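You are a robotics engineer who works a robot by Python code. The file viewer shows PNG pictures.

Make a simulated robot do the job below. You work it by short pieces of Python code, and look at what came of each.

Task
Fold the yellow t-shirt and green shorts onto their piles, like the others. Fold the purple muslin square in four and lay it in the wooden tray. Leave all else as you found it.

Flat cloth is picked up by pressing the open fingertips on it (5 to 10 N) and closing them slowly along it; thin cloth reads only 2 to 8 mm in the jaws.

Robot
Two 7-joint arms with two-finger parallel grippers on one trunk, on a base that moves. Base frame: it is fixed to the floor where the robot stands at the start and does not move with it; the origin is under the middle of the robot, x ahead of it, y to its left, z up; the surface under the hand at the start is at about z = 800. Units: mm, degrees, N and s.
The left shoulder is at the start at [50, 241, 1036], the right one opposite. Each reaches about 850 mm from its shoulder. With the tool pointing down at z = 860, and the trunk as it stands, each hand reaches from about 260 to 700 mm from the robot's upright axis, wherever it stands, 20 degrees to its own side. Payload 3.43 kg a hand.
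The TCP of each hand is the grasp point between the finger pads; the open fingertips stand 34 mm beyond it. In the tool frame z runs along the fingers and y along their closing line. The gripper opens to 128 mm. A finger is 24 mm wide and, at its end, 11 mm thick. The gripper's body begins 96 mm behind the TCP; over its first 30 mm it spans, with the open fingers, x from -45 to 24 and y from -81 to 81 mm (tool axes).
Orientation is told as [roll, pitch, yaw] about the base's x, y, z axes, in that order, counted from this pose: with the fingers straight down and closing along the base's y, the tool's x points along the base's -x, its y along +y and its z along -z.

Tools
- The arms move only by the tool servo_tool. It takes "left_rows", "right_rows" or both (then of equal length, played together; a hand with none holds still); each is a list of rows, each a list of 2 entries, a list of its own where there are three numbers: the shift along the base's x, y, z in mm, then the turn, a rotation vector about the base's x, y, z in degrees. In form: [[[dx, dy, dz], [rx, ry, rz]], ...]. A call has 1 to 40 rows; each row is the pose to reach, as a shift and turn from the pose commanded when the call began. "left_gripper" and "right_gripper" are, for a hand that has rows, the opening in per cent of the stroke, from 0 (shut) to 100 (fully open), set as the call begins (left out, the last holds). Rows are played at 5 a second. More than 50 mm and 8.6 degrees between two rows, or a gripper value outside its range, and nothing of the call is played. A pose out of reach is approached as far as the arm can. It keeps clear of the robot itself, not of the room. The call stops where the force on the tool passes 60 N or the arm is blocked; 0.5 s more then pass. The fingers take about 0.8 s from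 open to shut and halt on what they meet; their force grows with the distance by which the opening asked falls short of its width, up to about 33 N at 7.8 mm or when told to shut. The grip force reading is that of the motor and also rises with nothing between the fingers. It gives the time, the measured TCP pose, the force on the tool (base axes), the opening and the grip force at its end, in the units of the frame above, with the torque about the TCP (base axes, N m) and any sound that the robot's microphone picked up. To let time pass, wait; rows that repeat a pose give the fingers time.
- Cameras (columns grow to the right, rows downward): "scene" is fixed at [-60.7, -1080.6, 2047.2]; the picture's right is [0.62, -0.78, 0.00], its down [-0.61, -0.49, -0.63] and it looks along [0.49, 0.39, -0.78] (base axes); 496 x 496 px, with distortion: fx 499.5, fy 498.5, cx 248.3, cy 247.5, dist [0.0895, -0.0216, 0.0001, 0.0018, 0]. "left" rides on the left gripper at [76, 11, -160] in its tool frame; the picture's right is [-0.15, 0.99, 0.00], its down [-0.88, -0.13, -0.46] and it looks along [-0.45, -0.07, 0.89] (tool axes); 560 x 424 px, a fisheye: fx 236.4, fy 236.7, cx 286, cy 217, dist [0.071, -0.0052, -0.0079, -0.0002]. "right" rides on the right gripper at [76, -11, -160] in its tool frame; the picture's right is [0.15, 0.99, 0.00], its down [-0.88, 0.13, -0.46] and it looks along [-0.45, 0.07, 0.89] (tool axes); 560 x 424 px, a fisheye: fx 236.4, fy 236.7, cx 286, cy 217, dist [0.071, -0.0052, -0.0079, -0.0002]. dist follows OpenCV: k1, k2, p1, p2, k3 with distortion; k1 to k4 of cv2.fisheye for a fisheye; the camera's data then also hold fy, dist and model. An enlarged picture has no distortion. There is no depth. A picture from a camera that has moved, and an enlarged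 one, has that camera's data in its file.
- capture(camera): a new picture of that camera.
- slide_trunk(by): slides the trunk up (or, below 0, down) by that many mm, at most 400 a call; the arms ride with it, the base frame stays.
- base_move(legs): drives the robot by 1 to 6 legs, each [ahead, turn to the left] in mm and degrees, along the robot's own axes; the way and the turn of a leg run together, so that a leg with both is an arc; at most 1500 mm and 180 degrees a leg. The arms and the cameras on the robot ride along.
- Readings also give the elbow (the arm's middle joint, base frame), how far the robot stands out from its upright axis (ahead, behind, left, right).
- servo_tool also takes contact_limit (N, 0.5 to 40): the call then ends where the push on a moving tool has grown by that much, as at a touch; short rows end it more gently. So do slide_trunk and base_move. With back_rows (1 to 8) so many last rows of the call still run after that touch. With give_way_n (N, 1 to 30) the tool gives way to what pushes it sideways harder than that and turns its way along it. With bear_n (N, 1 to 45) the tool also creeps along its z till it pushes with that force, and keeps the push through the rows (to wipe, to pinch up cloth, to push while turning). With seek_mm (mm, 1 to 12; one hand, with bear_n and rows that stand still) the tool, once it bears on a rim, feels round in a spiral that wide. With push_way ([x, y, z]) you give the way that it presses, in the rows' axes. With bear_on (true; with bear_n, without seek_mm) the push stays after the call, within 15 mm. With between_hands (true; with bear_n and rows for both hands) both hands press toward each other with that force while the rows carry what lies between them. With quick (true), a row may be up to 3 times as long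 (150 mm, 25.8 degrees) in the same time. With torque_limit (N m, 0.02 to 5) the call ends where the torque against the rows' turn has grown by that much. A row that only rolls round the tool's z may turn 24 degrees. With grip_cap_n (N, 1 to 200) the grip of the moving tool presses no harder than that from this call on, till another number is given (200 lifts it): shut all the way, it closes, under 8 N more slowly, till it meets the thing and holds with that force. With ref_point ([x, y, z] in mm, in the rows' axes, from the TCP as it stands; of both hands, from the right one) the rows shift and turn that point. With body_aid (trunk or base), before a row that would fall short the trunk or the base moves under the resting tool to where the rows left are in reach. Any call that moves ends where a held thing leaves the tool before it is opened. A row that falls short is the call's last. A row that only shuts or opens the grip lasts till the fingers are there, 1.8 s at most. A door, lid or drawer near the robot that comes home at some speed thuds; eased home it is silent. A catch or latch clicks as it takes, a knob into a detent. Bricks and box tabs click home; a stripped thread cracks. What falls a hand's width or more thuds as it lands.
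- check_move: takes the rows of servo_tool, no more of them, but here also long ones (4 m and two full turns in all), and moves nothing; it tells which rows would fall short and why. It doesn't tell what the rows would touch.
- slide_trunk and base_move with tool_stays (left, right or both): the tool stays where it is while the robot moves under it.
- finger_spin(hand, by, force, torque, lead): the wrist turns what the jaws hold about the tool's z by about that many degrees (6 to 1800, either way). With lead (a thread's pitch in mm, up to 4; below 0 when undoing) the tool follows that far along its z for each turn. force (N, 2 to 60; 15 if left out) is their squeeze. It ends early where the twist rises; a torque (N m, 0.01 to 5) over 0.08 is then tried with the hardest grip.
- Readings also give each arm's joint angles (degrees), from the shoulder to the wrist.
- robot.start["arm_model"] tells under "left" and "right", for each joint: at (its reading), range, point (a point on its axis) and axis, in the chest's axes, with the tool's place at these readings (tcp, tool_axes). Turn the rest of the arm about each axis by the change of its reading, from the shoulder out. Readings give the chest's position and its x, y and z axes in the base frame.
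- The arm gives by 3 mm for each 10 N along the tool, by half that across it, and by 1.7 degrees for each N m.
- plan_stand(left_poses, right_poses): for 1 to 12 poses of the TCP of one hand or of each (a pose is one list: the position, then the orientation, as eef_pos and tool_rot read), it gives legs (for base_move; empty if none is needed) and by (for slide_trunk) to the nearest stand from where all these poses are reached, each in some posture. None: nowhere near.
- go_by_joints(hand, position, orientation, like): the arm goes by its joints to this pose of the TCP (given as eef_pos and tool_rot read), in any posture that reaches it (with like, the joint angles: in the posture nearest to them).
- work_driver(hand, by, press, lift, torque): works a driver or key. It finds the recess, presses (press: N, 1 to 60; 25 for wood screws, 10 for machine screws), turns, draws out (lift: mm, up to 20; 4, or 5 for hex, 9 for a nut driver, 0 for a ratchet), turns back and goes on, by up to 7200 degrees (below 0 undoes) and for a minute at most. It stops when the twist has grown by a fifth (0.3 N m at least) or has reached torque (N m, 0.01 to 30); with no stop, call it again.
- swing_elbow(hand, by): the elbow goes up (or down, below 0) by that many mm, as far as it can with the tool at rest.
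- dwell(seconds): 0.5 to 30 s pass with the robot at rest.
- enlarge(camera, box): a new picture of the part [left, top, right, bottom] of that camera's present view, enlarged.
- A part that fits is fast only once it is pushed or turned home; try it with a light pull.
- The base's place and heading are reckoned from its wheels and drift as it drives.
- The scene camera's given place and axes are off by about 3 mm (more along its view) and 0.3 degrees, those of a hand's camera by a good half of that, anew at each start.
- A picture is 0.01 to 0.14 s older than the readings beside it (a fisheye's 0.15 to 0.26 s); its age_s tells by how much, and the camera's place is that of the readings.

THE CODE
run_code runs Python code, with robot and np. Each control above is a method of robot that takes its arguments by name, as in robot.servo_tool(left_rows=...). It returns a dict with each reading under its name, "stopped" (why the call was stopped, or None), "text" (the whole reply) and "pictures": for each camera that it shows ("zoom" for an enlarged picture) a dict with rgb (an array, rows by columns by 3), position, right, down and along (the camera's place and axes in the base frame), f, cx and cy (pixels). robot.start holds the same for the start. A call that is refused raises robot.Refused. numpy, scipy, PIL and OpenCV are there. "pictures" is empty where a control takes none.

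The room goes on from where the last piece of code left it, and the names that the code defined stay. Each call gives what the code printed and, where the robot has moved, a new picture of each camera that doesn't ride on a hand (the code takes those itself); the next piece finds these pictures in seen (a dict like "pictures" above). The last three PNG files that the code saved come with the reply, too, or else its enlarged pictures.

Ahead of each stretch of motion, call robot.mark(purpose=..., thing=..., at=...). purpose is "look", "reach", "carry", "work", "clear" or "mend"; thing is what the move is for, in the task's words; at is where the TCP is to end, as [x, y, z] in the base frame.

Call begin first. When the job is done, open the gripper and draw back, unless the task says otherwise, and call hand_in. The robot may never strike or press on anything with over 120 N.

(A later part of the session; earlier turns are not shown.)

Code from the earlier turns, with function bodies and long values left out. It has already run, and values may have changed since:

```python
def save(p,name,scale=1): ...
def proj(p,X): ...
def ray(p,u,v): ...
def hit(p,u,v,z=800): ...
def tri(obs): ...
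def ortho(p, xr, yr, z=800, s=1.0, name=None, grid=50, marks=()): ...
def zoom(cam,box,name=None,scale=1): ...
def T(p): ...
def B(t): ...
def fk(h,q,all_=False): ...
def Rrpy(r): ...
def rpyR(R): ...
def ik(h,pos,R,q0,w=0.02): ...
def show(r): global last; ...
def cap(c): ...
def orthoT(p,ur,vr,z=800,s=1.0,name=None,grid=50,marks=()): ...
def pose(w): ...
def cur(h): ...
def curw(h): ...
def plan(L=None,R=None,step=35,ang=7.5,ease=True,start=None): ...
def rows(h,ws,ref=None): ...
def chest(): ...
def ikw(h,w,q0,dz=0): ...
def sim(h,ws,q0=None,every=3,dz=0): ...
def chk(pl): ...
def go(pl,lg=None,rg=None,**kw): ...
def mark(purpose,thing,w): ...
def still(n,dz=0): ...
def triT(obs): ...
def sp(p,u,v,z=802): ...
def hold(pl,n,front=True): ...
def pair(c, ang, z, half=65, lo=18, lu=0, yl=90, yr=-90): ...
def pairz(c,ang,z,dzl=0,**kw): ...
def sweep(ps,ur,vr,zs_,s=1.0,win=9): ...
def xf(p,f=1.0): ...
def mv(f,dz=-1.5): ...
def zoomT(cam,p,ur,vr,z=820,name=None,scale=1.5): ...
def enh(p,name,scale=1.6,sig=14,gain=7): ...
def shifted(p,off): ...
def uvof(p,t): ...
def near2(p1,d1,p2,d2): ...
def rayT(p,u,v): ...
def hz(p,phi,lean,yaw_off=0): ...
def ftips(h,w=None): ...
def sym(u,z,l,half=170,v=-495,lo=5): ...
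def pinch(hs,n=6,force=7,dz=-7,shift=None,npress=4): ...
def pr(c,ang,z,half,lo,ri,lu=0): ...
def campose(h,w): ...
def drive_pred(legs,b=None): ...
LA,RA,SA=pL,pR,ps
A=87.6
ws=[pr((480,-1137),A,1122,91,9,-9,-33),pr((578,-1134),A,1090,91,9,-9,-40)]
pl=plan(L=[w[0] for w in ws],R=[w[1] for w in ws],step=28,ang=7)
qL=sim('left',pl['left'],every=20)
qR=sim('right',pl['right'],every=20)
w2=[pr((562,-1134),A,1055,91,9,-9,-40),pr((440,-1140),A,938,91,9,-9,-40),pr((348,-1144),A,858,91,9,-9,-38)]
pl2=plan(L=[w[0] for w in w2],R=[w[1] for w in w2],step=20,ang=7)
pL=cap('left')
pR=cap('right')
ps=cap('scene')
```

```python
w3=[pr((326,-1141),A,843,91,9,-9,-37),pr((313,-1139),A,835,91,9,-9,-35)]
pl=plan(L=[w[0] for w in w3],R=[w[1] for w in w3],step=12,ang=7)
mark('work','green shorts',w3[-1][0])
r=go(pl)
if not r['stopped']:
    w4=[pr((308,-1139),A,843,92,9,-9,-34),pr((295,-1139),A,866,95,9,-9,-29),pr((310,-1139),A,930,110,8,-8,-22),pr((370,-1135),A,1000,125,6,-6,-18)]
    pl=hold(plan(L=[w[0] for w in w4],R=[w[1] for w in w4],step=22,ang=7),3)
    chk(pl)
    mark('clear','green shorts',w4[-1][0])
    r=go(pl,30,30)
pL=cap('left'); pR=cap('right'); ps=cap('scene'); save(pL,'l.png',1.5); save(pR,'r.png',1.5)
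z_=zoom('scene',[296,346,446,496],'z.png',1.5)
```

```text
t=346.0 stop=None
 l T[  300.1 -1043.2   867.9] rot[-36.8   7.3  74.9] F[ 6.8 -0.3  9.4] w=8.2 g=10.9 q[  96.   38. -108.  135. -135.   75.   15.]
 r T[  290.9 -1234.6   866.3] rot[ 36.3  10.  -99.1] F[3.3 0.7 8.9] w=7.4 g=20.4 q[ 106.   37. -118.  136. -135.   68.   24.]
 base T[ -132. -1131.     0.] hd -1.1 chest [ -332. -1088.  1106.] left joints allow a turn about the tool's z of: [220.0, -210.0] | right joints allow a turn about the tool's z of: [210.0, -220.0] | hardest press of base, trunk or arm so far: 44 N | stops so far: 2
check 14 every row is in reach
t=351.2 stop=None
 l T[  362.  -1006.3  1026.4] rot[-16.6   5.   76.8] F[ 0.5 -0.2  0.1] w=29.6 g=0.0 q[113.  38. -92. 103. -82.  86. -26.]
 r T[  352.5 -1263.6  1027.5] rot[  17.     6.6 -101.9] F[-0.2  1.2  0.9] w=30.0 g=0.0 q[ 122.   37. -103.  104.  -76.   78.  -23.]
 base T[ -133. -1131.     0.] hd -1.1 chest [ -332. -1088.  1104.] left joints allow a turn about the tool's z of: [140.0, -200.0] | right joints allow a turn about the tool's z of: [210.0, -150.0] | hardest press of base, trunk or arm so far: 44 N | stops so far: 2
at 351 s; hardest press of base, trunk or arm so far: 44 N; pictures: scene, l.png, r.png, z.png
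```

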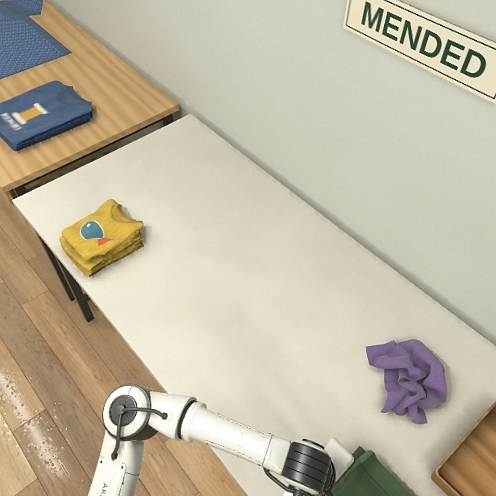

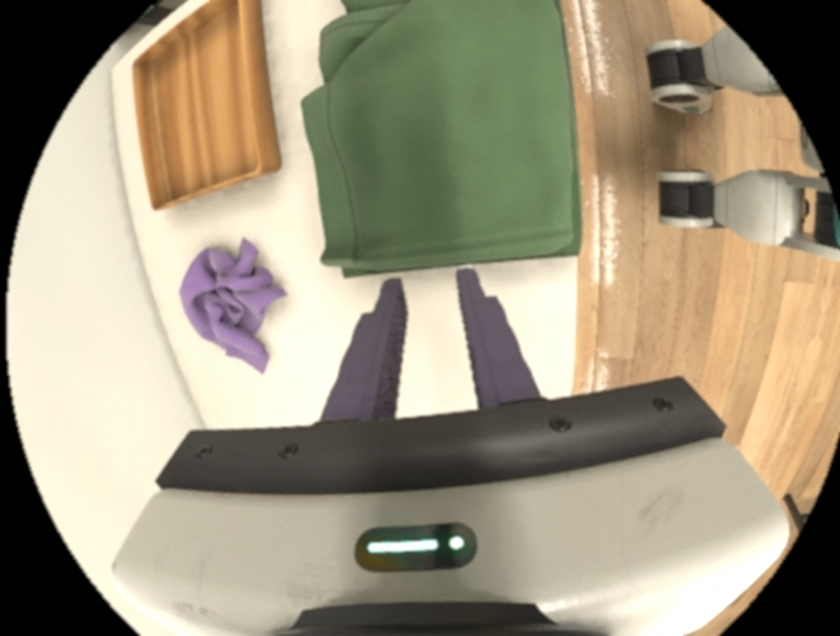

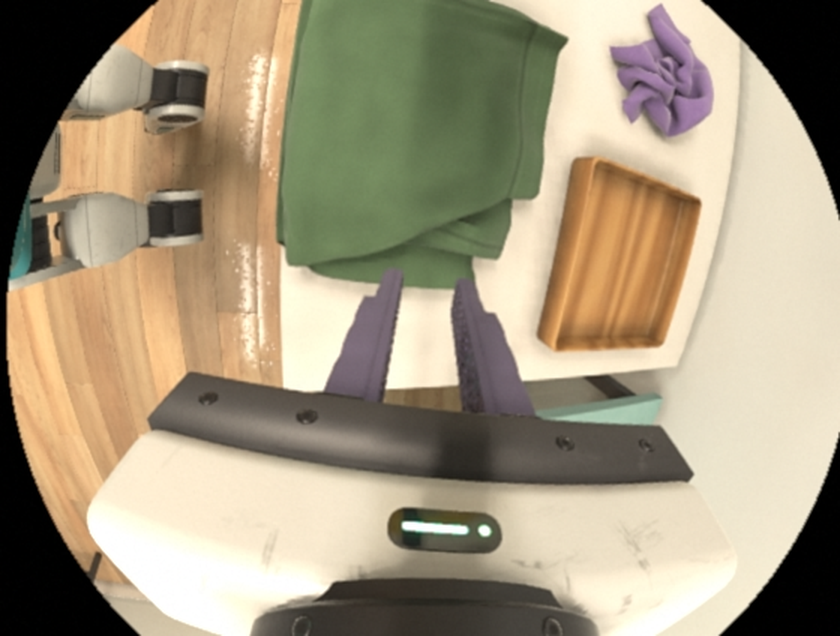

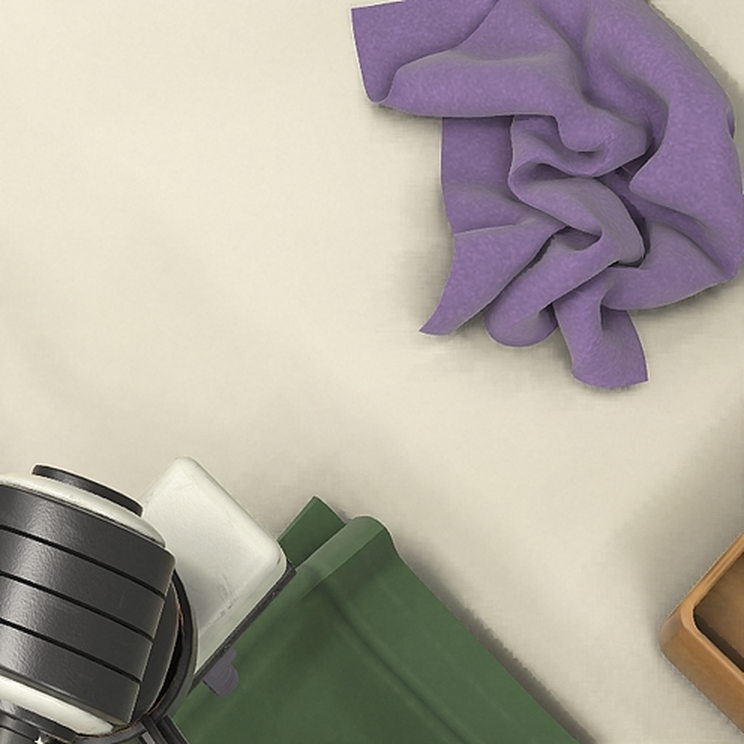

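```python
LB,RB,SB=pL,pR,ps
for nm,p in (('before',SA),('now',ps)):
    pass
zp=z_
c=hit(zp,316/1.5,496/1.5,825); print('now corner (scene)',T(c).round())
c=hit(zp,372/1.5,470/1.5,825); print('before corner (scene)',T(c).round())
orthoT(pL,(220,700),(-1400,-900),z=835,s=1.5,name='oL.png')
orthoT(pR,(220,700),(-1400,-900),z=835,s=1.5,name='oR.png')
from PIL import Image
Image.open('oL0.png').save('oL1.png')
```

```text
now corner (scene) [ 582. -956.  825.]
before corner (scene) [ 611. -966.  825.]
at 351 s; hardest press of base, trunk or arm so far: 44 N; pictures: oL.png, oR.png, oL1.png
```

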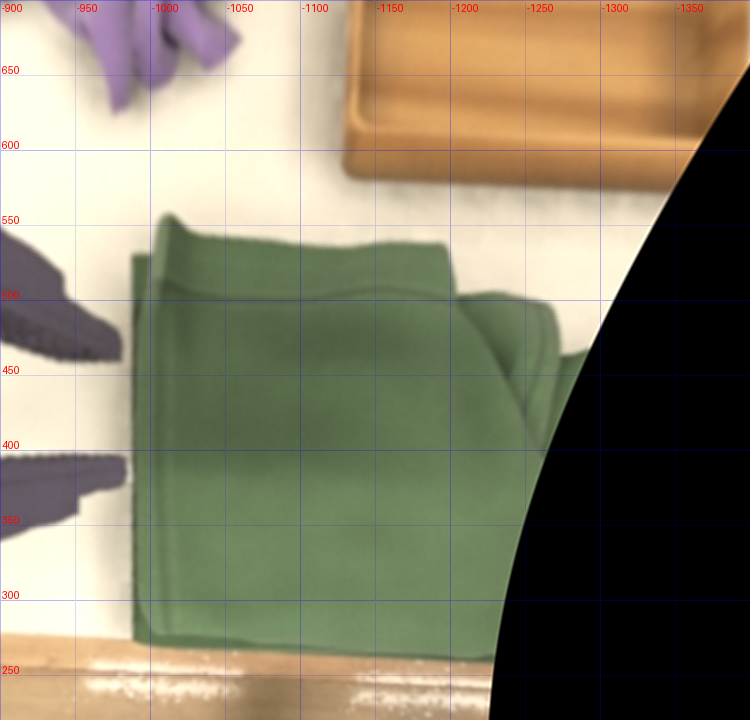

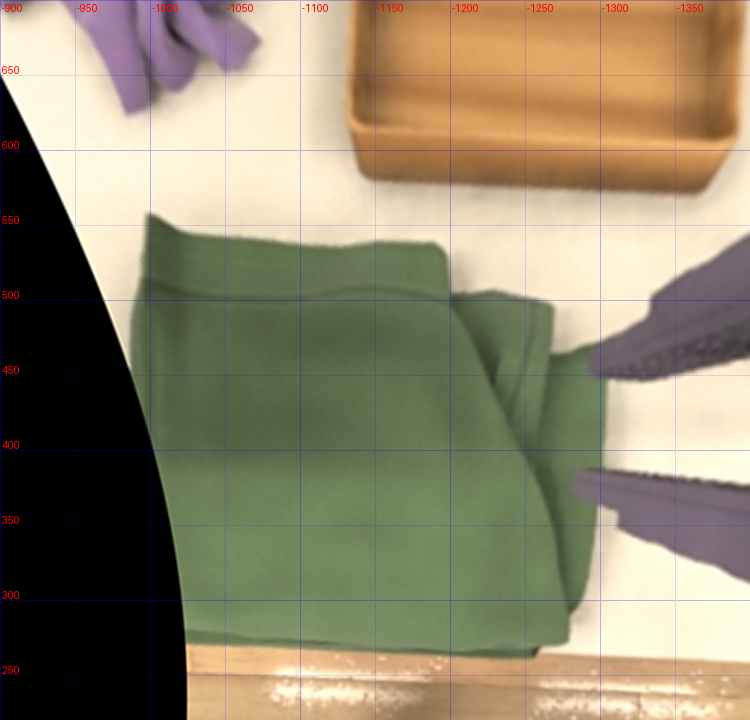

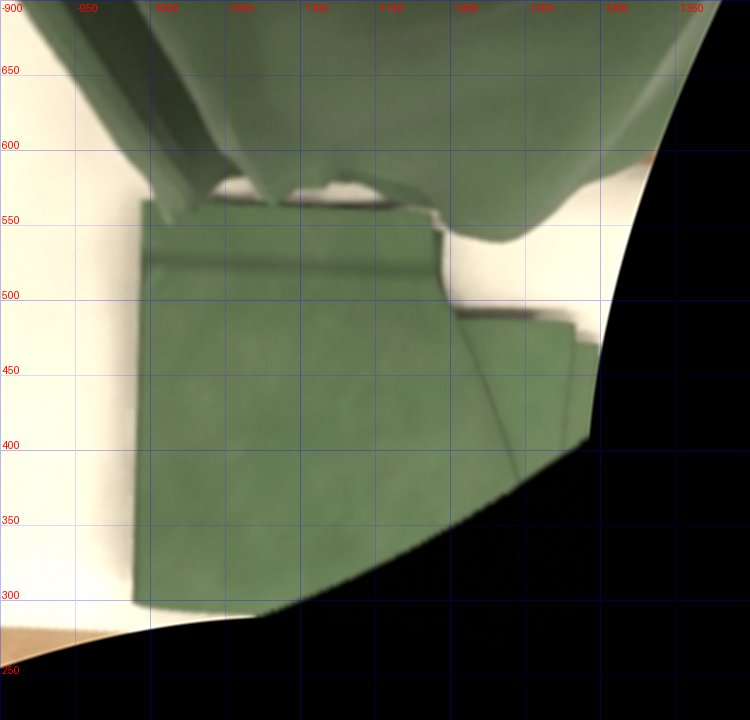

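```python
OFF=np.array([-46.,-35.,0])
zS=zoom('scene',[358,330,458,430],'zS.png',1.5)
zL=zoom('left',[108,148,208,258],'zL.png',1.5)
zR=zoom('right',[392,0,492,100],'zR.png',1.5)
```

```text
at 351 s; hardest press of base, trunk or arm so far: 44 N; pictures: zS.png, zL.png, zR.png
```

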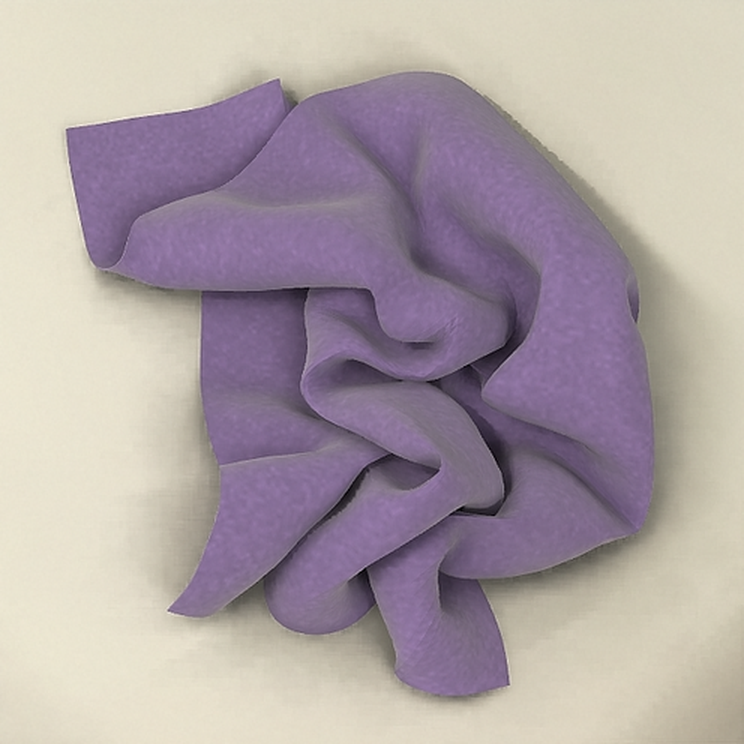

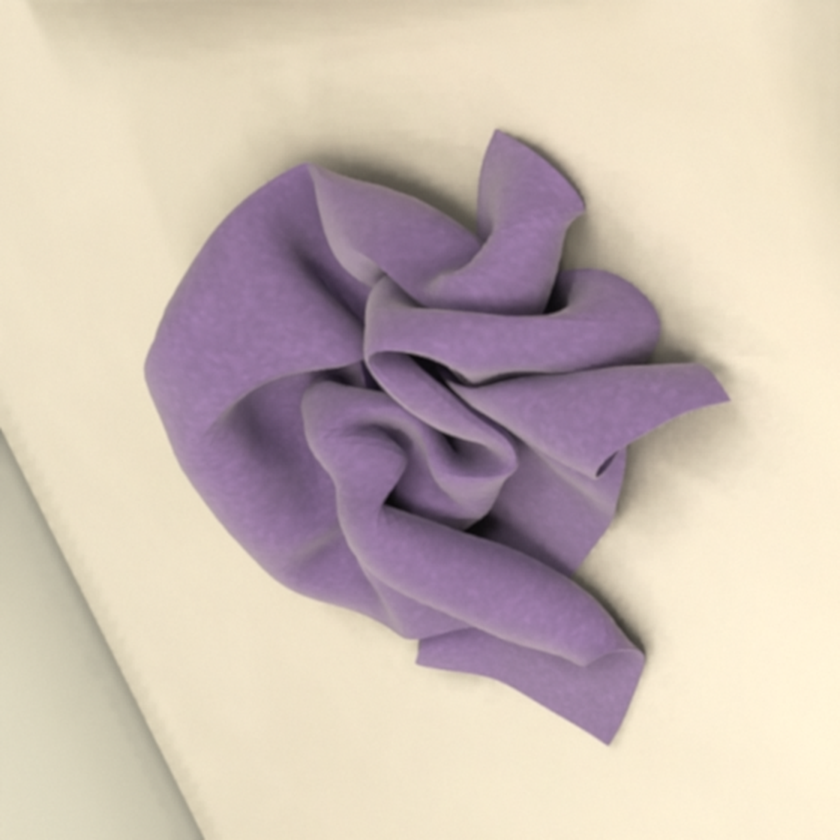

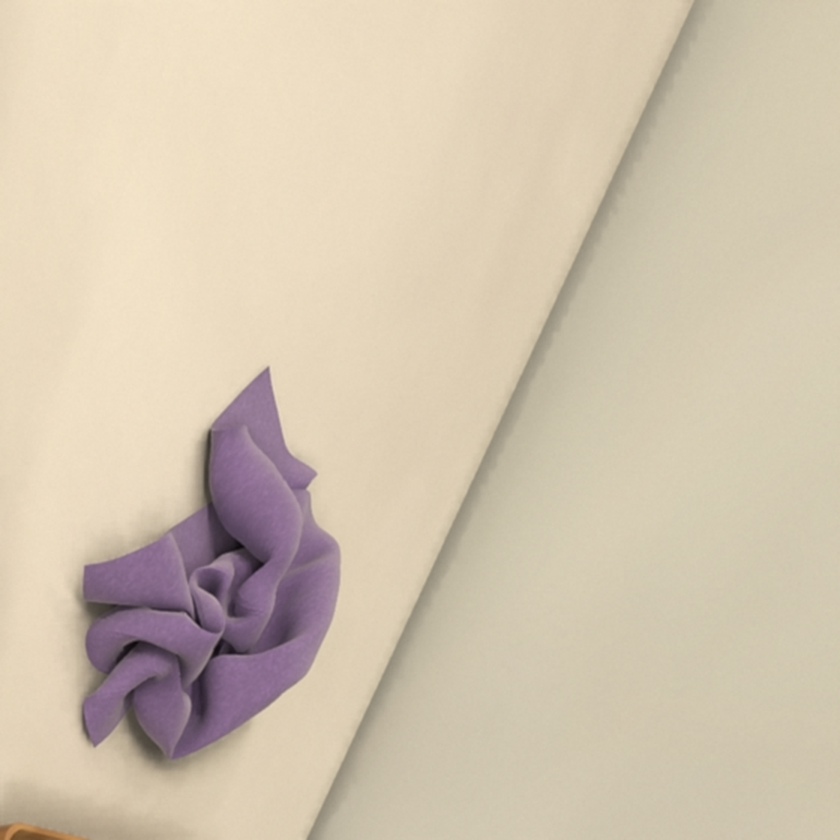

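```python
pts={'A':((67,128),(610,744),(268,366)),'B':((168,610),(730,401),(85,566)),'C':((510,685),(498,129),(95,747)),'e1':((279,79),(417,663),(317,474)),'Bz':((220,465),(598,476),(170,533))}
for n,(s,l,r_) in pts.items():
    print(n,'LR',triT([(zL,l[0]/1.5,l[1]/1.5),(zR,r_[0]/1.5,r_[1]/1.5)]))
    print('   z802: S',T(hit(zS,s[0]/1.5,s[1]/1.5,802)).round(),'L',T(hit(zL,l[0]/1.5,l[1]/1.5,802)).round(),'R',T(hit(zR,r_[0]/1.5,r_[1]/1.5,802)).round())
```

```text
A LR (array([ 780., -823.,  790.]), array([0.6, 0.6]))
   z802: S [ 803. -793.  802.] L [ 765. -831.  802.] R [ 766. -834.  802.]
B LR (array([ 654., -964.,  802.]), array([0.8, 0.8]))
   z802: S [ 691. -934.  802.] L [ 653. -964.  802.] R [ 655. -963.  802.]
C LR (array([  718., -1060.,   794.]), array([1., 1.]))
   z802: S [  757. -1025.   802.] L [  708. -1060.   802.] R [  711. -1063.   802.]
e1 LR (array([ 847., -868.,  804.]), array([0.2, 0.2]))
   z802: S [ 878. -832.  802.] L [ 849. -867.  802.] R [ 849. -867.  802.]
Bz LR (array([ 692., -949.,  829.]), array([0.9, 0.9]))
   z802: S [ 745. -913.  802.] L [ 721. -941.  802.] R [ 723. -930.  802.]
at 351 s; hardest press of base, trunk or arm so far: 44 N; pictures: none, as the robot has not moved
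```

```python
legs=[[60,58],[190,0],[100,-58]]
print(drive_pred(legs))
mark('reach','purple muslin square',[600,-775,1000,90,-18,6])
r=show(robot.base_move(legs=legs))
pL=cap('left'); pR=cap('right'); ps=cap('scene'); save(pL,'l.png',1.5); save(pR,'r.png',1.5)
print(curw('left').round(),curw('right').round())
```

```text
[[  -82.  -1104.     56.9]
 [   22.   -944.     56.9]
 [  107.   -900.     -1.1]]
t=358.0 stop=None
 l T[ 600.3 -783.6 1026.7] rot[-16.5   4.9  75.4] F[0.9 0.4 0.4] w=29.6 g=0.0 q[113.  38. -92. 102. -82.  86. -26.]
 r T[  584.3 -1041.1  1027.1] rot[  17.     6.6 -103.3] F[0.3 1.3 1. ] w=30.0 g=0.0 q[ 122.   37. -103.  104.  -77.   78.  -23.]
 base T[ 103. -891.    0.] hd -2.4 chest [ -59. -898. 1104.] hardest press of base, trunk or arm so far: 44 N | stops so far: 2
[ 610. -787.  994.   86.  -16.    6.] [  594. -1038.   995.   -94.   -17.    -6.]
at 358 s; hardest press of base, trunk or arm so far: 44 N; pictures: scene, l.png, r.png
```

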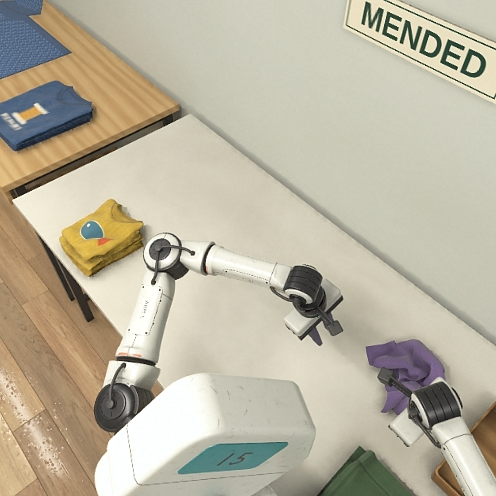

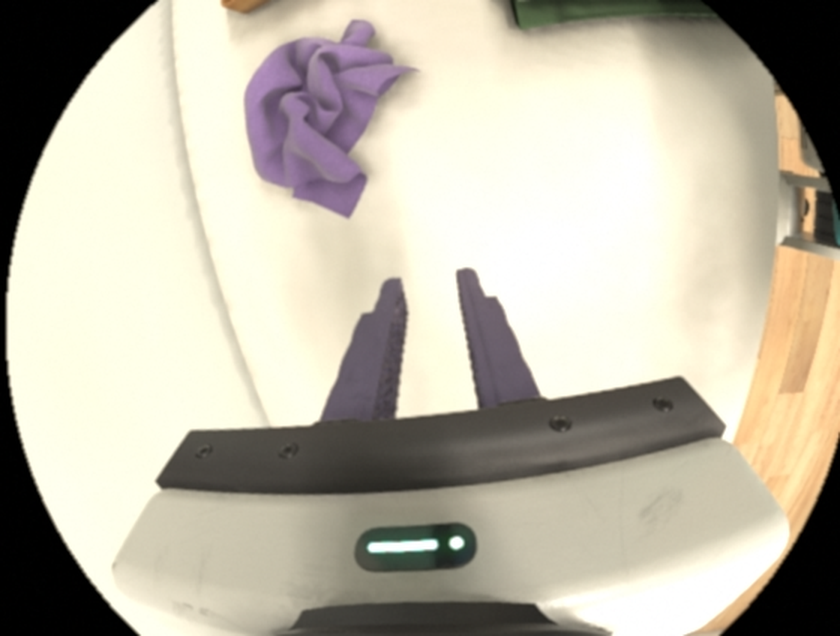

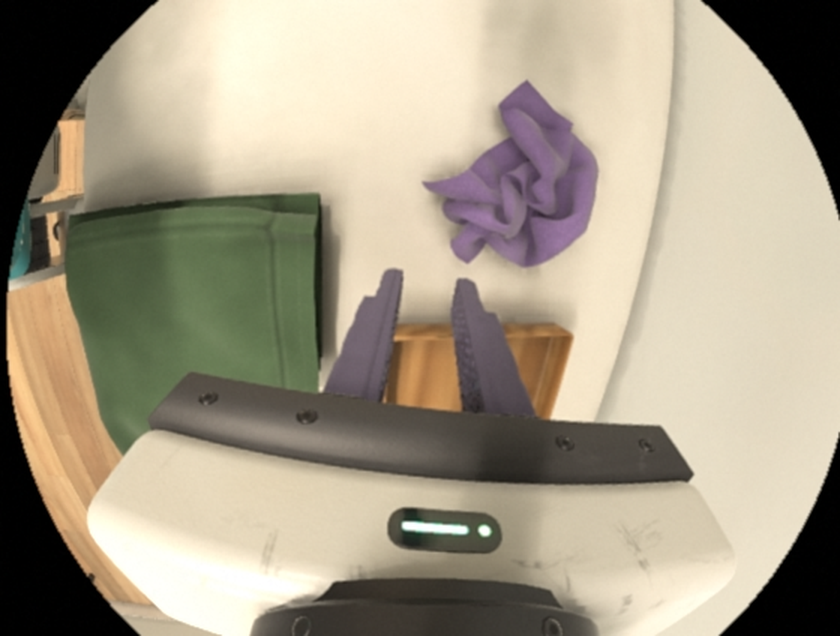

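```python
LC,RC=pL,pR
zL=zoom('left',[150,8,290,148],'zL.png',1.75)
zR=zoom('right',[275,48,410,183],'zR.png',1.75)
orthoT(zR,(600,950),(-1120,-770),z=806,s=2.6,name='oR.png',grid=25)
```

```text
at 358 s; hardest press of base, trunk or arm so far: 44 N; pictures: zL.png, zR.png, oR.png
```

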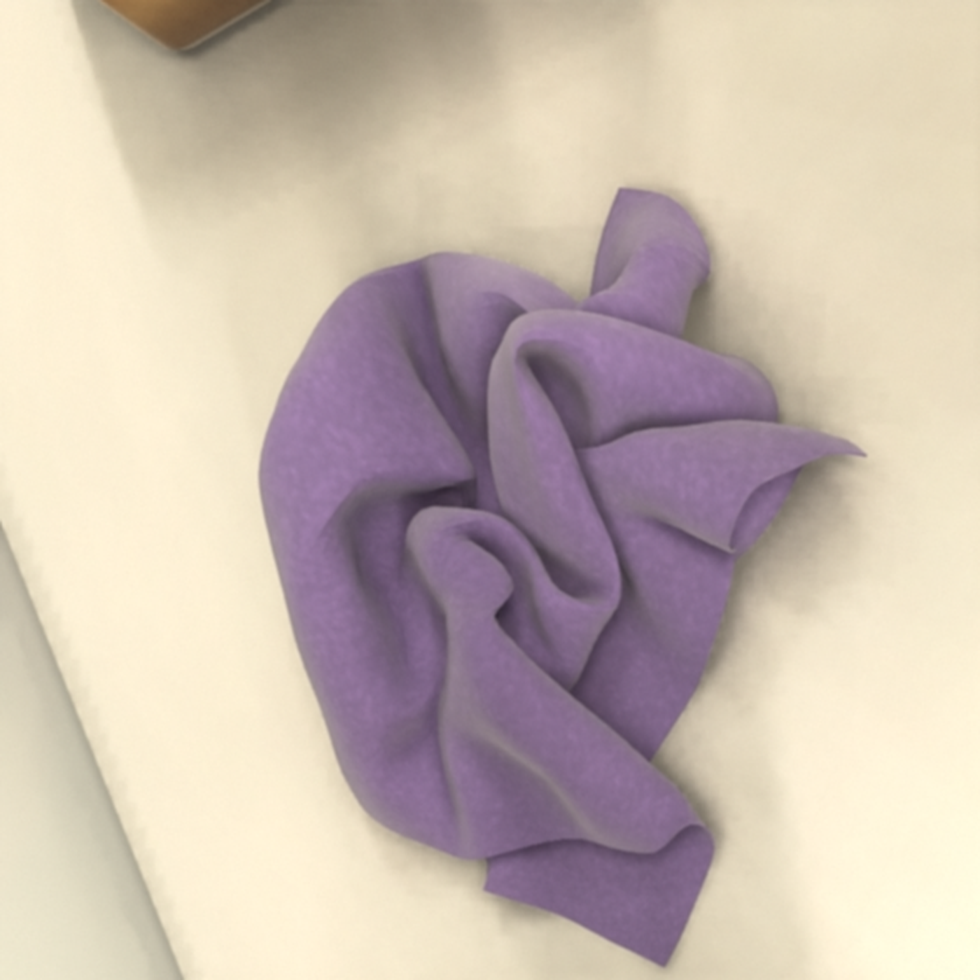

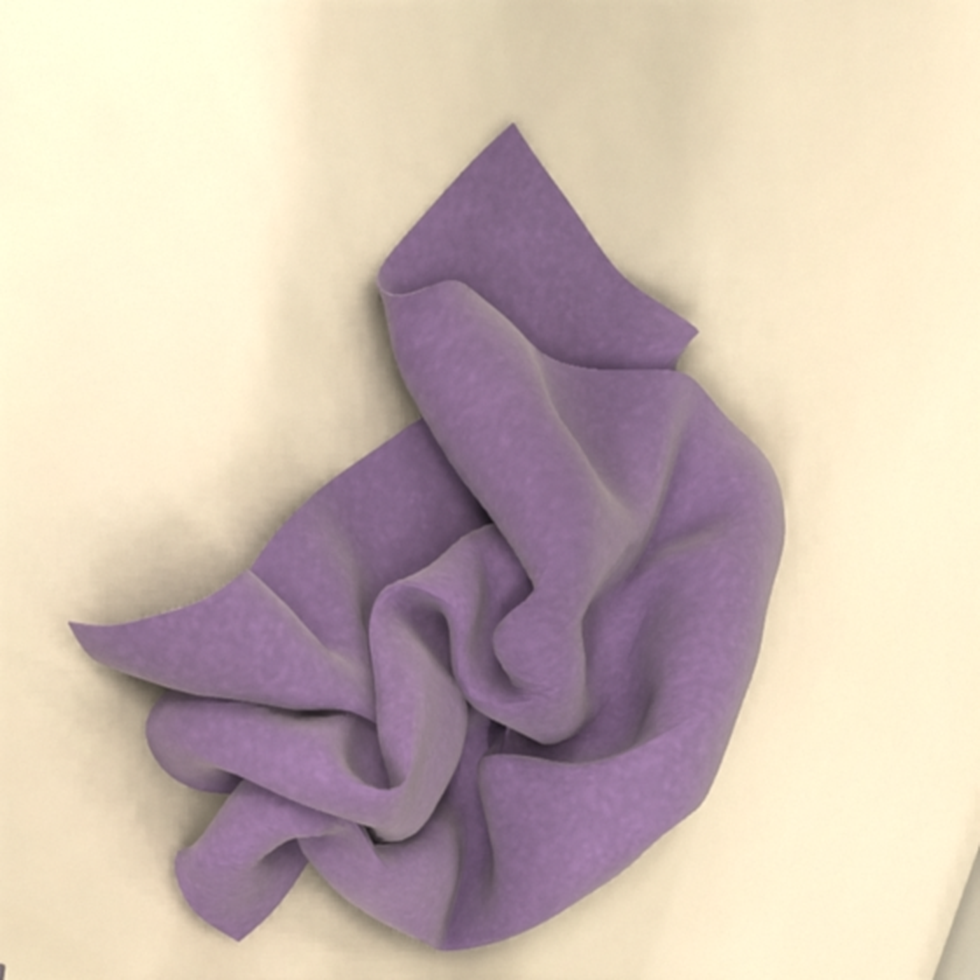

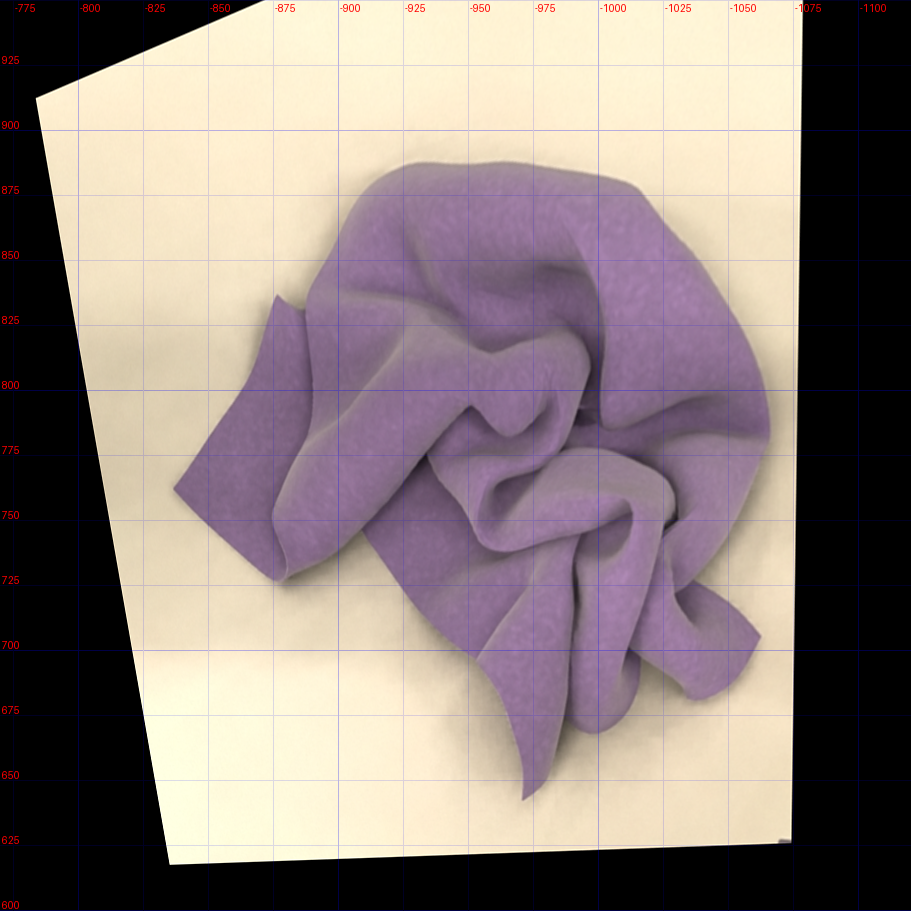

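```python
pts={'A':((665,966),(513,123)),'B':((866,456),(68,622)),'C':((620,188),(239,940)),'e1':((484,889),(698,331)),'Bz':((731,551),(248,571)),'curl':((713,845),(378,278)),'rolltip':((650,852),(452,282))}
for n,(l,r_) in pts.items():
    print(n,triT([(zL,l[0]/1.75,l[1]/1.75),(zR,r_[0]/1.75,r_[1]/1.75)]))
for s in [(100,662),(150,685),(200,695),(150,615),(200,602)]:
    print(s,[T(hit(zR,s[0]/1.75,s[1]/1.75,z)).round() for z in (815,830)])
orthoT(zL,(600,950),(-1120,-770),z=803,s=2.6,name='oL.png',grid=25)
```

```text
A (array([ 767., -833.,  795.]), array([1.4, 1.4]))
B (array([ 639., -971.,  811.]), array([1.5, 1.5]))
C (array([  706., -1063.,   801.]), array([1.5, 1.5]))
e1 (array([ 834., -877.,  808.]), array([0.9, 0.9]))
Bz (array([ 686., -955.,  825.]), array([1.8, 1.8]))
curl (array([ 732., -874.,  793.]), array([1.1, 1.1]))
rolltip (array([ 750., -875.,  808.]), array([0.9, 0.9]))
(100, 662) [array([ 650., -981.,  815.]), array([ 645., -981.,  830.])]
(150, 685) [array([ 665., -986.,  815.]), array([ 660., -986.,  830.])]
(200, 695) [array([ 681., -988.,  815.]), array([ 675., -988.,  830.])]
(150, 615) [array([ 664., -968.,  815.]), array([ 658., -968.,  830.])]
(200, 602) [array([ 679., -963.,  815.]), array([ 673., -964.,  830.])]
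at 358 s; hardest press of base, trunk or arm so far: 44 N; pictures: oL.png
```

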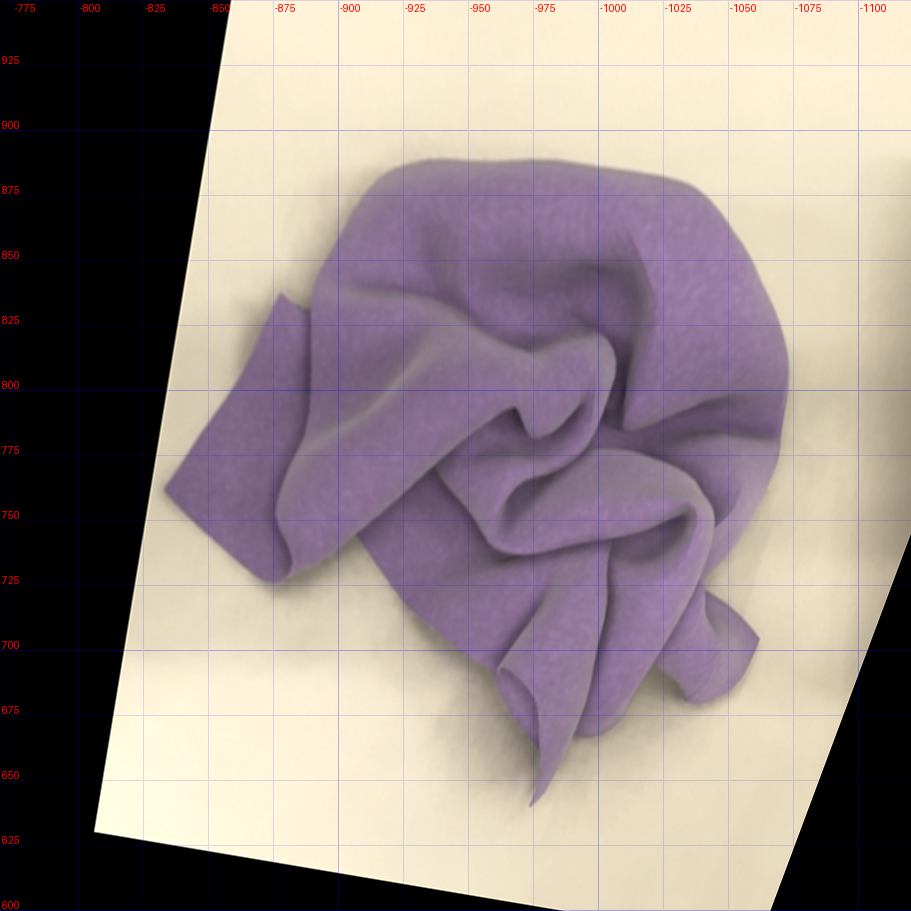

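```python
d2=lambda a: np.array([np.cos(np.radians(a)),np.sin(np.radians(a))])
Ac=np.array([762,-835.])
cA=Ac+19*d2(-36)+14*d2(-126); print(cA)
lean=12*d2(144)
Lw=[[*(cA+[-25,20]),890,135,*(lean*1.2)],[*cA,826,144,*lean]]
Rw=[[622,-985,890,-15,-28,0],[640,-977,836,0,-28,0]]
pl=plan(L=Lw,R=Rw)
q=sim('left',pl['left'],every=4); sim('left',[np.array([*cA,802,144,*lean])],q); sim('right',pl['right'],every=4)
chk(pl)
```

```text
[ 769.14232936 -857.49415771]
l 0 [ 616 -787  994   89  -16    6] q [112  37 -92 101 -82  86 -25] e0.0 elb [ 409 -493 1203] wr [ 541 -758 1252]
l 4 [ 662 -798  977  105  -15    8] q [109  33 -93  90 -83  83 -15] e0.0 elb [ 425 -514 1192] wr [ 591 -761 1235]
l 8 [ 708 -818  935  122  -13    8] q [104  25 -95  76 -84  79  -5] e0.0 elb [ 448 -553 1171] wr [ 645 -779 1195]
l 12 [ 754 -845  869  139  -11    8] q [ 96  13 -97  54 -84  75   2] e0.0 elb [ 470 -617 1134] wr [ 703 -807 1131]
l 14 [ 769 -857  826  144  -10    7] q [ 91   5 -98  41 -84  74   1] e0.0 elb [ 474 -659 1109] wr [ 724 -825 1090]
l 0 [ 769 -857  802  144  -10    7] q [ 89   5 -98  40 -84  72   1] e0.0 elb [ 473 -661 1096] wr [ 724 -825 1066]
r 0 [  594 -1035   995   -90   -18    -5] q [ 122   37 -103  105  -78   78  -25] e0.0 elb [  357 -1317  1240] wr [  510 -1059  1250]
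r 4 [  599 -1016   976   -64   -24    -2] q [ 121   33 -105  110  -86   75  -43] e0.0 elb [  369 -1300  1241] wr [  491 -1026  1223]
r 8 [ 610 -998  934  -37  -27    0] q [ 118   28 -109  111  -96   71  -62] e0.0 elb [  389 -1278  1232] wr [  487 -1000  1174]
r 12 [ 628 -982  872   -9  -28    0] q [ 113   23 -115  108 -104   65  -84] e0.0 elb [  412 -1251  1210] wr [ 501 -982 1110]
r 14 [ 640 -977  836    0  -28    0] q [ 109   20 -118  105 -108   62  -91] e0.0 elb [  423 -1238  1193] wr [ 513 -977 1074]
check 15 every row is in reach
at 358 s; hardest press of base, trunk or arm so far: 44 N; pictures: scene
```

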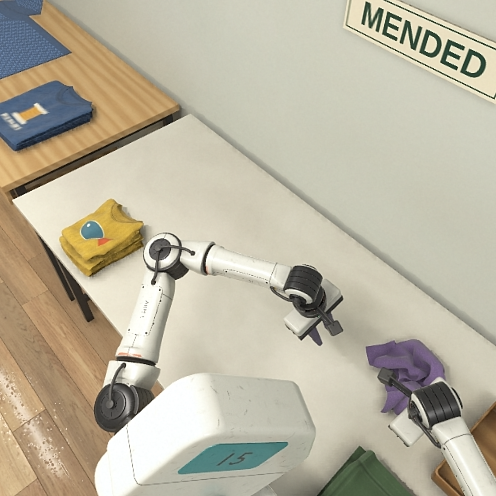

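```python
mark('reach','purple muslin square',Lw[-1])
r=go(pl,32,36)
pL=cap('left'); pR=cap('right')
zL=zoom('left',[220,110,360,250],'zL.png',1.5)
zR=zoom('right',[216,110,356,250],'zR.png',1.5)
print(ftips('left'),ftips('right'))
```

```text
t=361.5 stop=None
 l T[ 763.3 -854.   858.4] rot[  0.   11.9 133.7] F[1.6 1.4 0.7] w=32.8 g=0.1 q[ 91.   5. -97.  41. -84.  74.   2.]
 r T[ 624.4 -976.9  866. ] rot[  0.  -27.9 -10.5] F[0.5 1.8 0.3] w=35.9 g=0.1 q[ 109.   20. -117.  104. -108.   62.  -91.]
 base T[ 103. -891.    0.] hd -2.4 chest [ -58. -899. 1105.] left joints allow a turn about the tool's z of: [170.0, -170.0] | right joints allow a turn about the tool's z of: [310.0, -80.0] | hardest press of base, trunk or arm so far: 44 N | stops so far: 2
[array([ 756.09401614, -875.82155191,  825.13069451]), array([ 781.8390102 , -840.38660756,  825.13069451])] [array([ 640.42464009, -953.49821249,  835.95196858]), array([  640.26092854, -1000.39792676,   835.95196858])]
at 361 s; hardest press of base, trunk or arm so far: 44 N; pictures: scene, zL.png, zR.png
```

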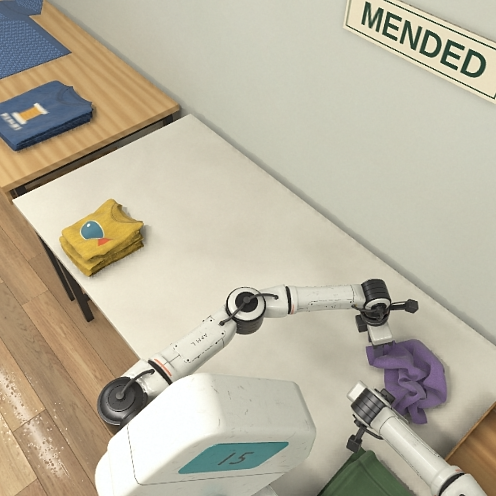

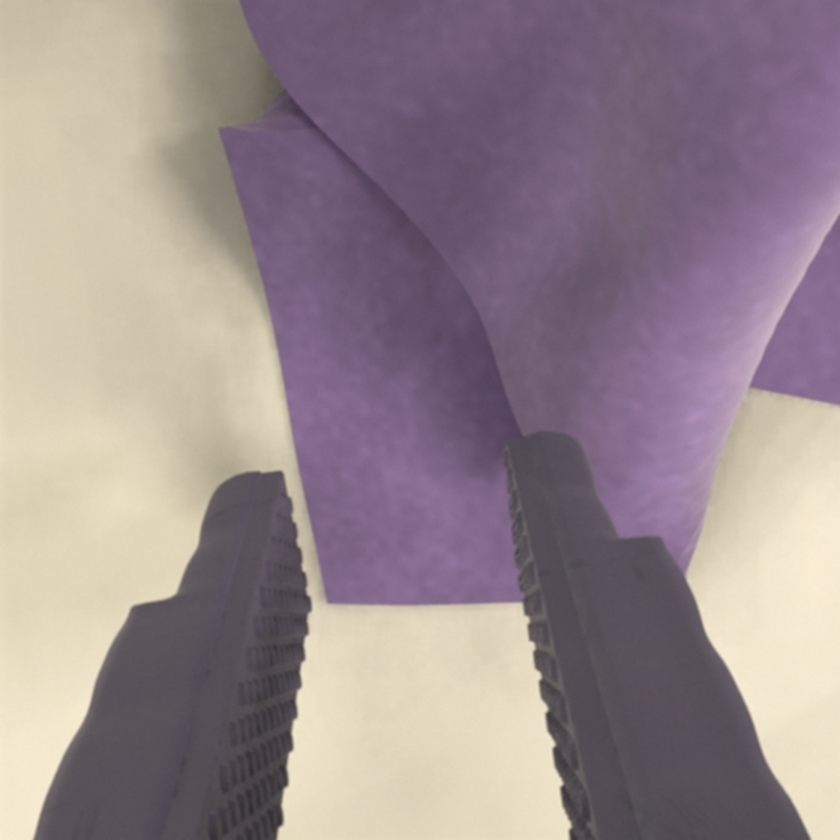

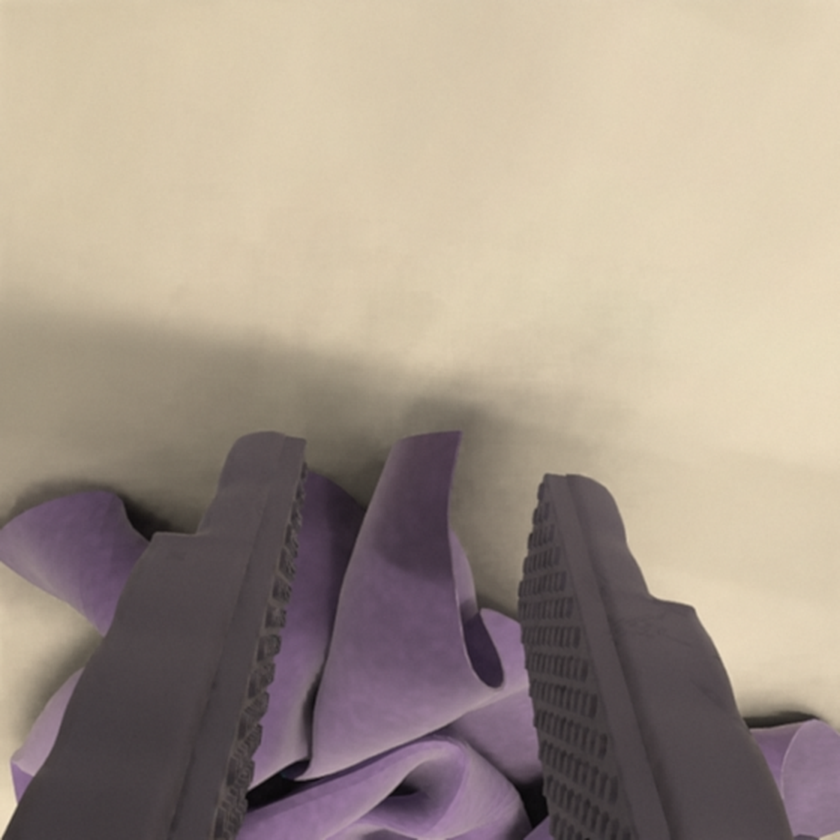

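```python
zLn,zRn=zL,zR
print('A',T(hit(zLn,328/1.5,603/1.5,801)).round(1),'e1pt',T(hit(zLn,285/1.5,400/1.5,801)).round(1),'e2pt',T(hit(zLn,520/1.5,602/1.5,801)).round(1))
print('roll',[T(hit(zLn,a/1.5,b/1.5,814)).round() for a,b in [(480,310),(520,430)]])
print('B',triT([(zRn,461/1.5,431/1.5),(LC,417/1.5,70/1.5),(RC,423/1.5,182/1.5)]))
print('B by z',[T(hit(zRn,461/1.5,431/1.5,z)).round() for z in (805,812,820)])
print('B2 by z',[T(hit(zRn,400/1.5,440/1.5,z)).round() for z in (805,812,820)])
print('roll end',[T(hit(zRn,320/1.5,472/1.5,z)).round() for z in (805,812,820)])
```

```text
A [ 764.  -835.5  801. ] e1pt [ 794.6 -855.6  801. ] e2pt [ 740.3 -860.5  801. ]
roll [array([ 783., -890.,  814.]), array([ 764., -882.,  814.])]
B (array([ 641., -972.,  815.]), array([0.4, 0.8, 0.9]))
B by z [array([ 651., -970.,  805.]), array([ 644., -971.,  812.]), array([ 636., -972.,  820.])]
B2 by z [array([ 655., -981.,  805.]), array([ 648., -981.,  812.]), array([ 640., -981.,  820.])]
roll end [array([ 667., -994.,  805.]), array([ 659., -994.,  812.]), array([ 650., -994.,  820.])]
at 361 s; hardest press of base, trunk or arm so far: 44 N; pictures: none, as the robot has not moved
```

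```python
n=d2(-123)
Lw=[[*(cA-4*n),818,144,*lean],[*(cA-3*n),809,144,*lean],[*(cA+6*n),807,144,*lean]]
Rw=[[646,-976,828,0,-28,0],[654,-976,817,0,-28,0],[658,-976,811,0,-28,0]]
pl=plan(L=Lw,R=Rw,step=9)
mark('work','purple muslin square',Lw[-1])
r=go(pl,32,26)
r=pinch(['left','right'],n=5,force=7,dz=-4,npress=4)
pL=cap('left'); pR=cap('right')
zL=zoom('left',[220,110,360,250],'zL.png',1.5)
zR=zoom('right',[216,110,356,250],'zR.png',1.5)
```

```text
t=362.8 stop=None
 l T[ 760.8 -858.5  840.6] rot[ -0.1  12.  133.7] F[0.9 1.4 1.1] w=32.8 g=0.1 q[ 89.   5. -98.  41. -85.  72.   2.]
 r T[ 642.9 -976.6  841.1] rot[  0. -28. -10.] F[-0.5  2.2  2. ] w=25.7 g=0.2 q[ 105.   19. -118.  100. -110.   60.  -93.]
 base T[ 103. -891.    0.] hd -2.4 chest [ -58. -899. 1104.] left joints allow a turn about the tool's z of: [170.0, -170.0] | right joints allow a turn about the tool's z of: [310.0, -80.0] | hardest press of base, trunk or arm so far: 44 N | stops so far: 2
t=364.2 stop=None
 l T[ 761.  -858.8  836.4] rot[  0.   12.3 133.7] F[2.1 0.5 6.6] w=31.6 g=0.1 q[ 89.   5. -98.  41. -86.  72.   2.]
 r T[ 642.5 -976.1  835.7] rot[  0.  -27.9 -10. ] F[-1.9  1.6  3.6] w=25.7 g=0.0 q[ 104.   18. -119.   99. -110.   59.  -93.]
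 base T[ 103. -891.    0.] hd -2.4 chest [ -59. -898. 1105.] left joints allow a turn about the tool's z of: [170.0, -170.0] | right joints allow a turn about the tool's z of: [310.0, -80.0] | hardest press of base, trunk or arm so far: 44 N | stops so far: 2
t=370.2 stop=None
 l T[ 761.3 -859.4  836.5] rot[ -0.1  12.5 133.6] F[-0.3 -0.6  7.1] w=3.1 g=3.8 q[ 89.   5. -98.  41. -86.  72.   2.]
 r T[ 642.6 -976.7  835.7] rot[ -0.1 -27.8 -10. ] F[-5.   0.7  7.1] w=2.0 g=33.2 q[ 104.   18. -119.   99. -110.   60.  -93.]
 base T[ 103. -891.    0.] hd -2.4 chest [ -60. -898. 1105.] left joints allow a turn about the tool's z of: [170.0, -170.0] | right joints allow a turn about the tool's z of: [310.0, -80.0] | hardest press of base, trunk or arm so far: 44 N | stops so far: 2
at 370 s; hardest press of base, trunk or arm so far: 44 N; pictures: scene, zL.png, zR.png
```

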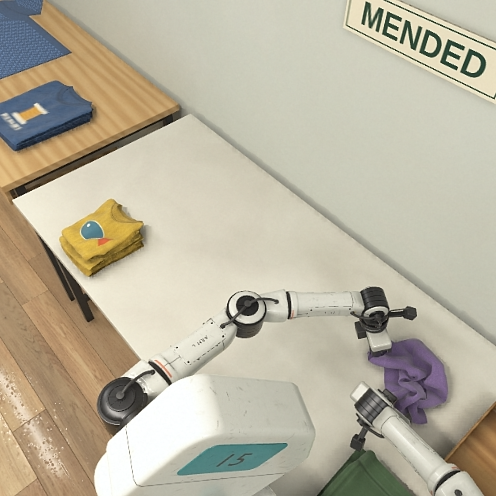

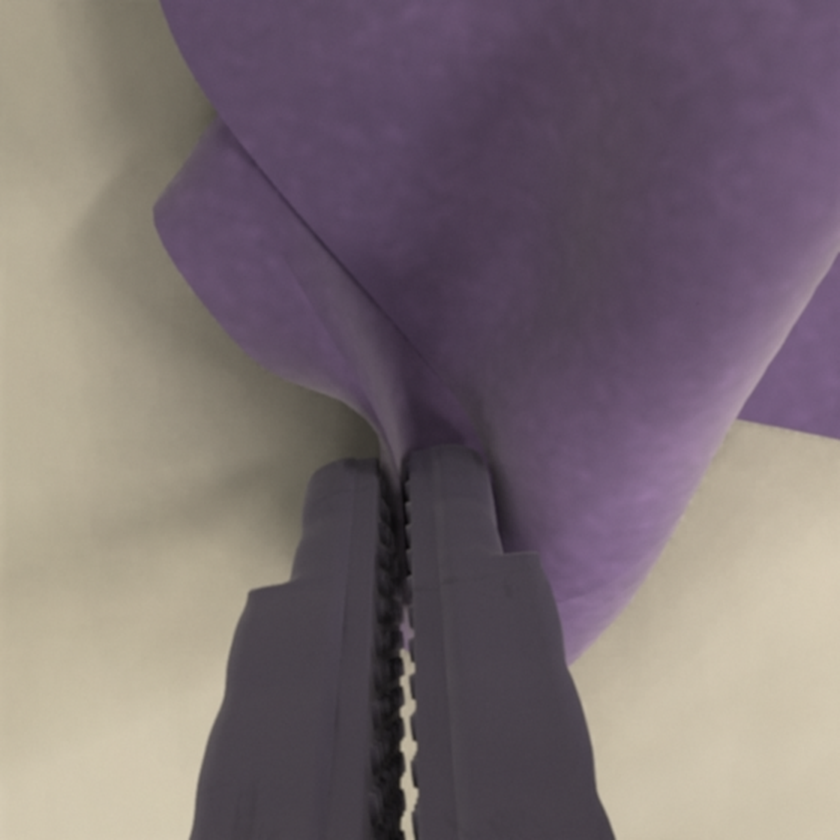

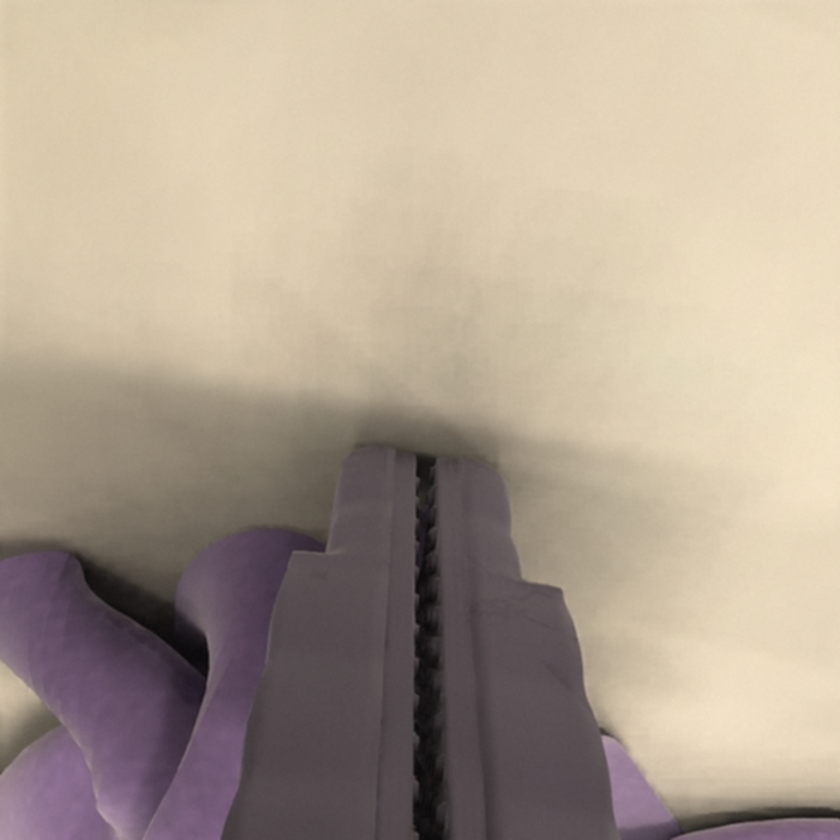

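```python
Lw=[[752,-835,845,136,-13,8],[700,-745,930,112,-22,8],[660,-660,1030,92,-30,8]]
Rw=[[645,-965,845,0,-28,0],[640,-950,930,3,-29,-2],[645,-940,1030,8,-32,-6]]
pl=plan(L=Lw,R=Rw,step=28)
chk(pl)
mark('work','purple muslin square',Lw[-1])
r=go(pl,0,0,grip_cap_n=200)
pL=cap('left'); pR=cap('right'); save(pL,'l.png',1.5); save(pR,'r.png',1.5)
z_=zoom('scene',[270,250,480,460],'z.png',1.5)
```

```text
check 13 every row is in reach
t=373.2 stop=None
 l T[ 643.4 -654.9 1054. ] rot[-29.8   8.6  79.7] F[-0.8 -1.5  0.4] w=2.0 g=33.6 q[115.  59. -93. 107. -90.  79. -36.]
 r T[ 628.8 -942.8 1056.4] rot[  2.  -32.9  -3.2] F[0.3 2.7 1.3] w=2.0 g=32.7 q[ 123.   22. -102.   99.  -90.   71. -111.]
 base T[ 103. -891.    0.] hd -2.4 chest [ -58. -899. 1104.] left joints allow a turn about the tool's z of: [130.0, -200.0] | right joints allow a turn about the tool's z of: [280.0, -60.0] | hardest press of base, trunk or arm so far: 44 N | stops so far: 2
at 374 s; hardest press of base, trunk or arm so far: 44 N; pictures: scene, l.png, r.png, z.png
```

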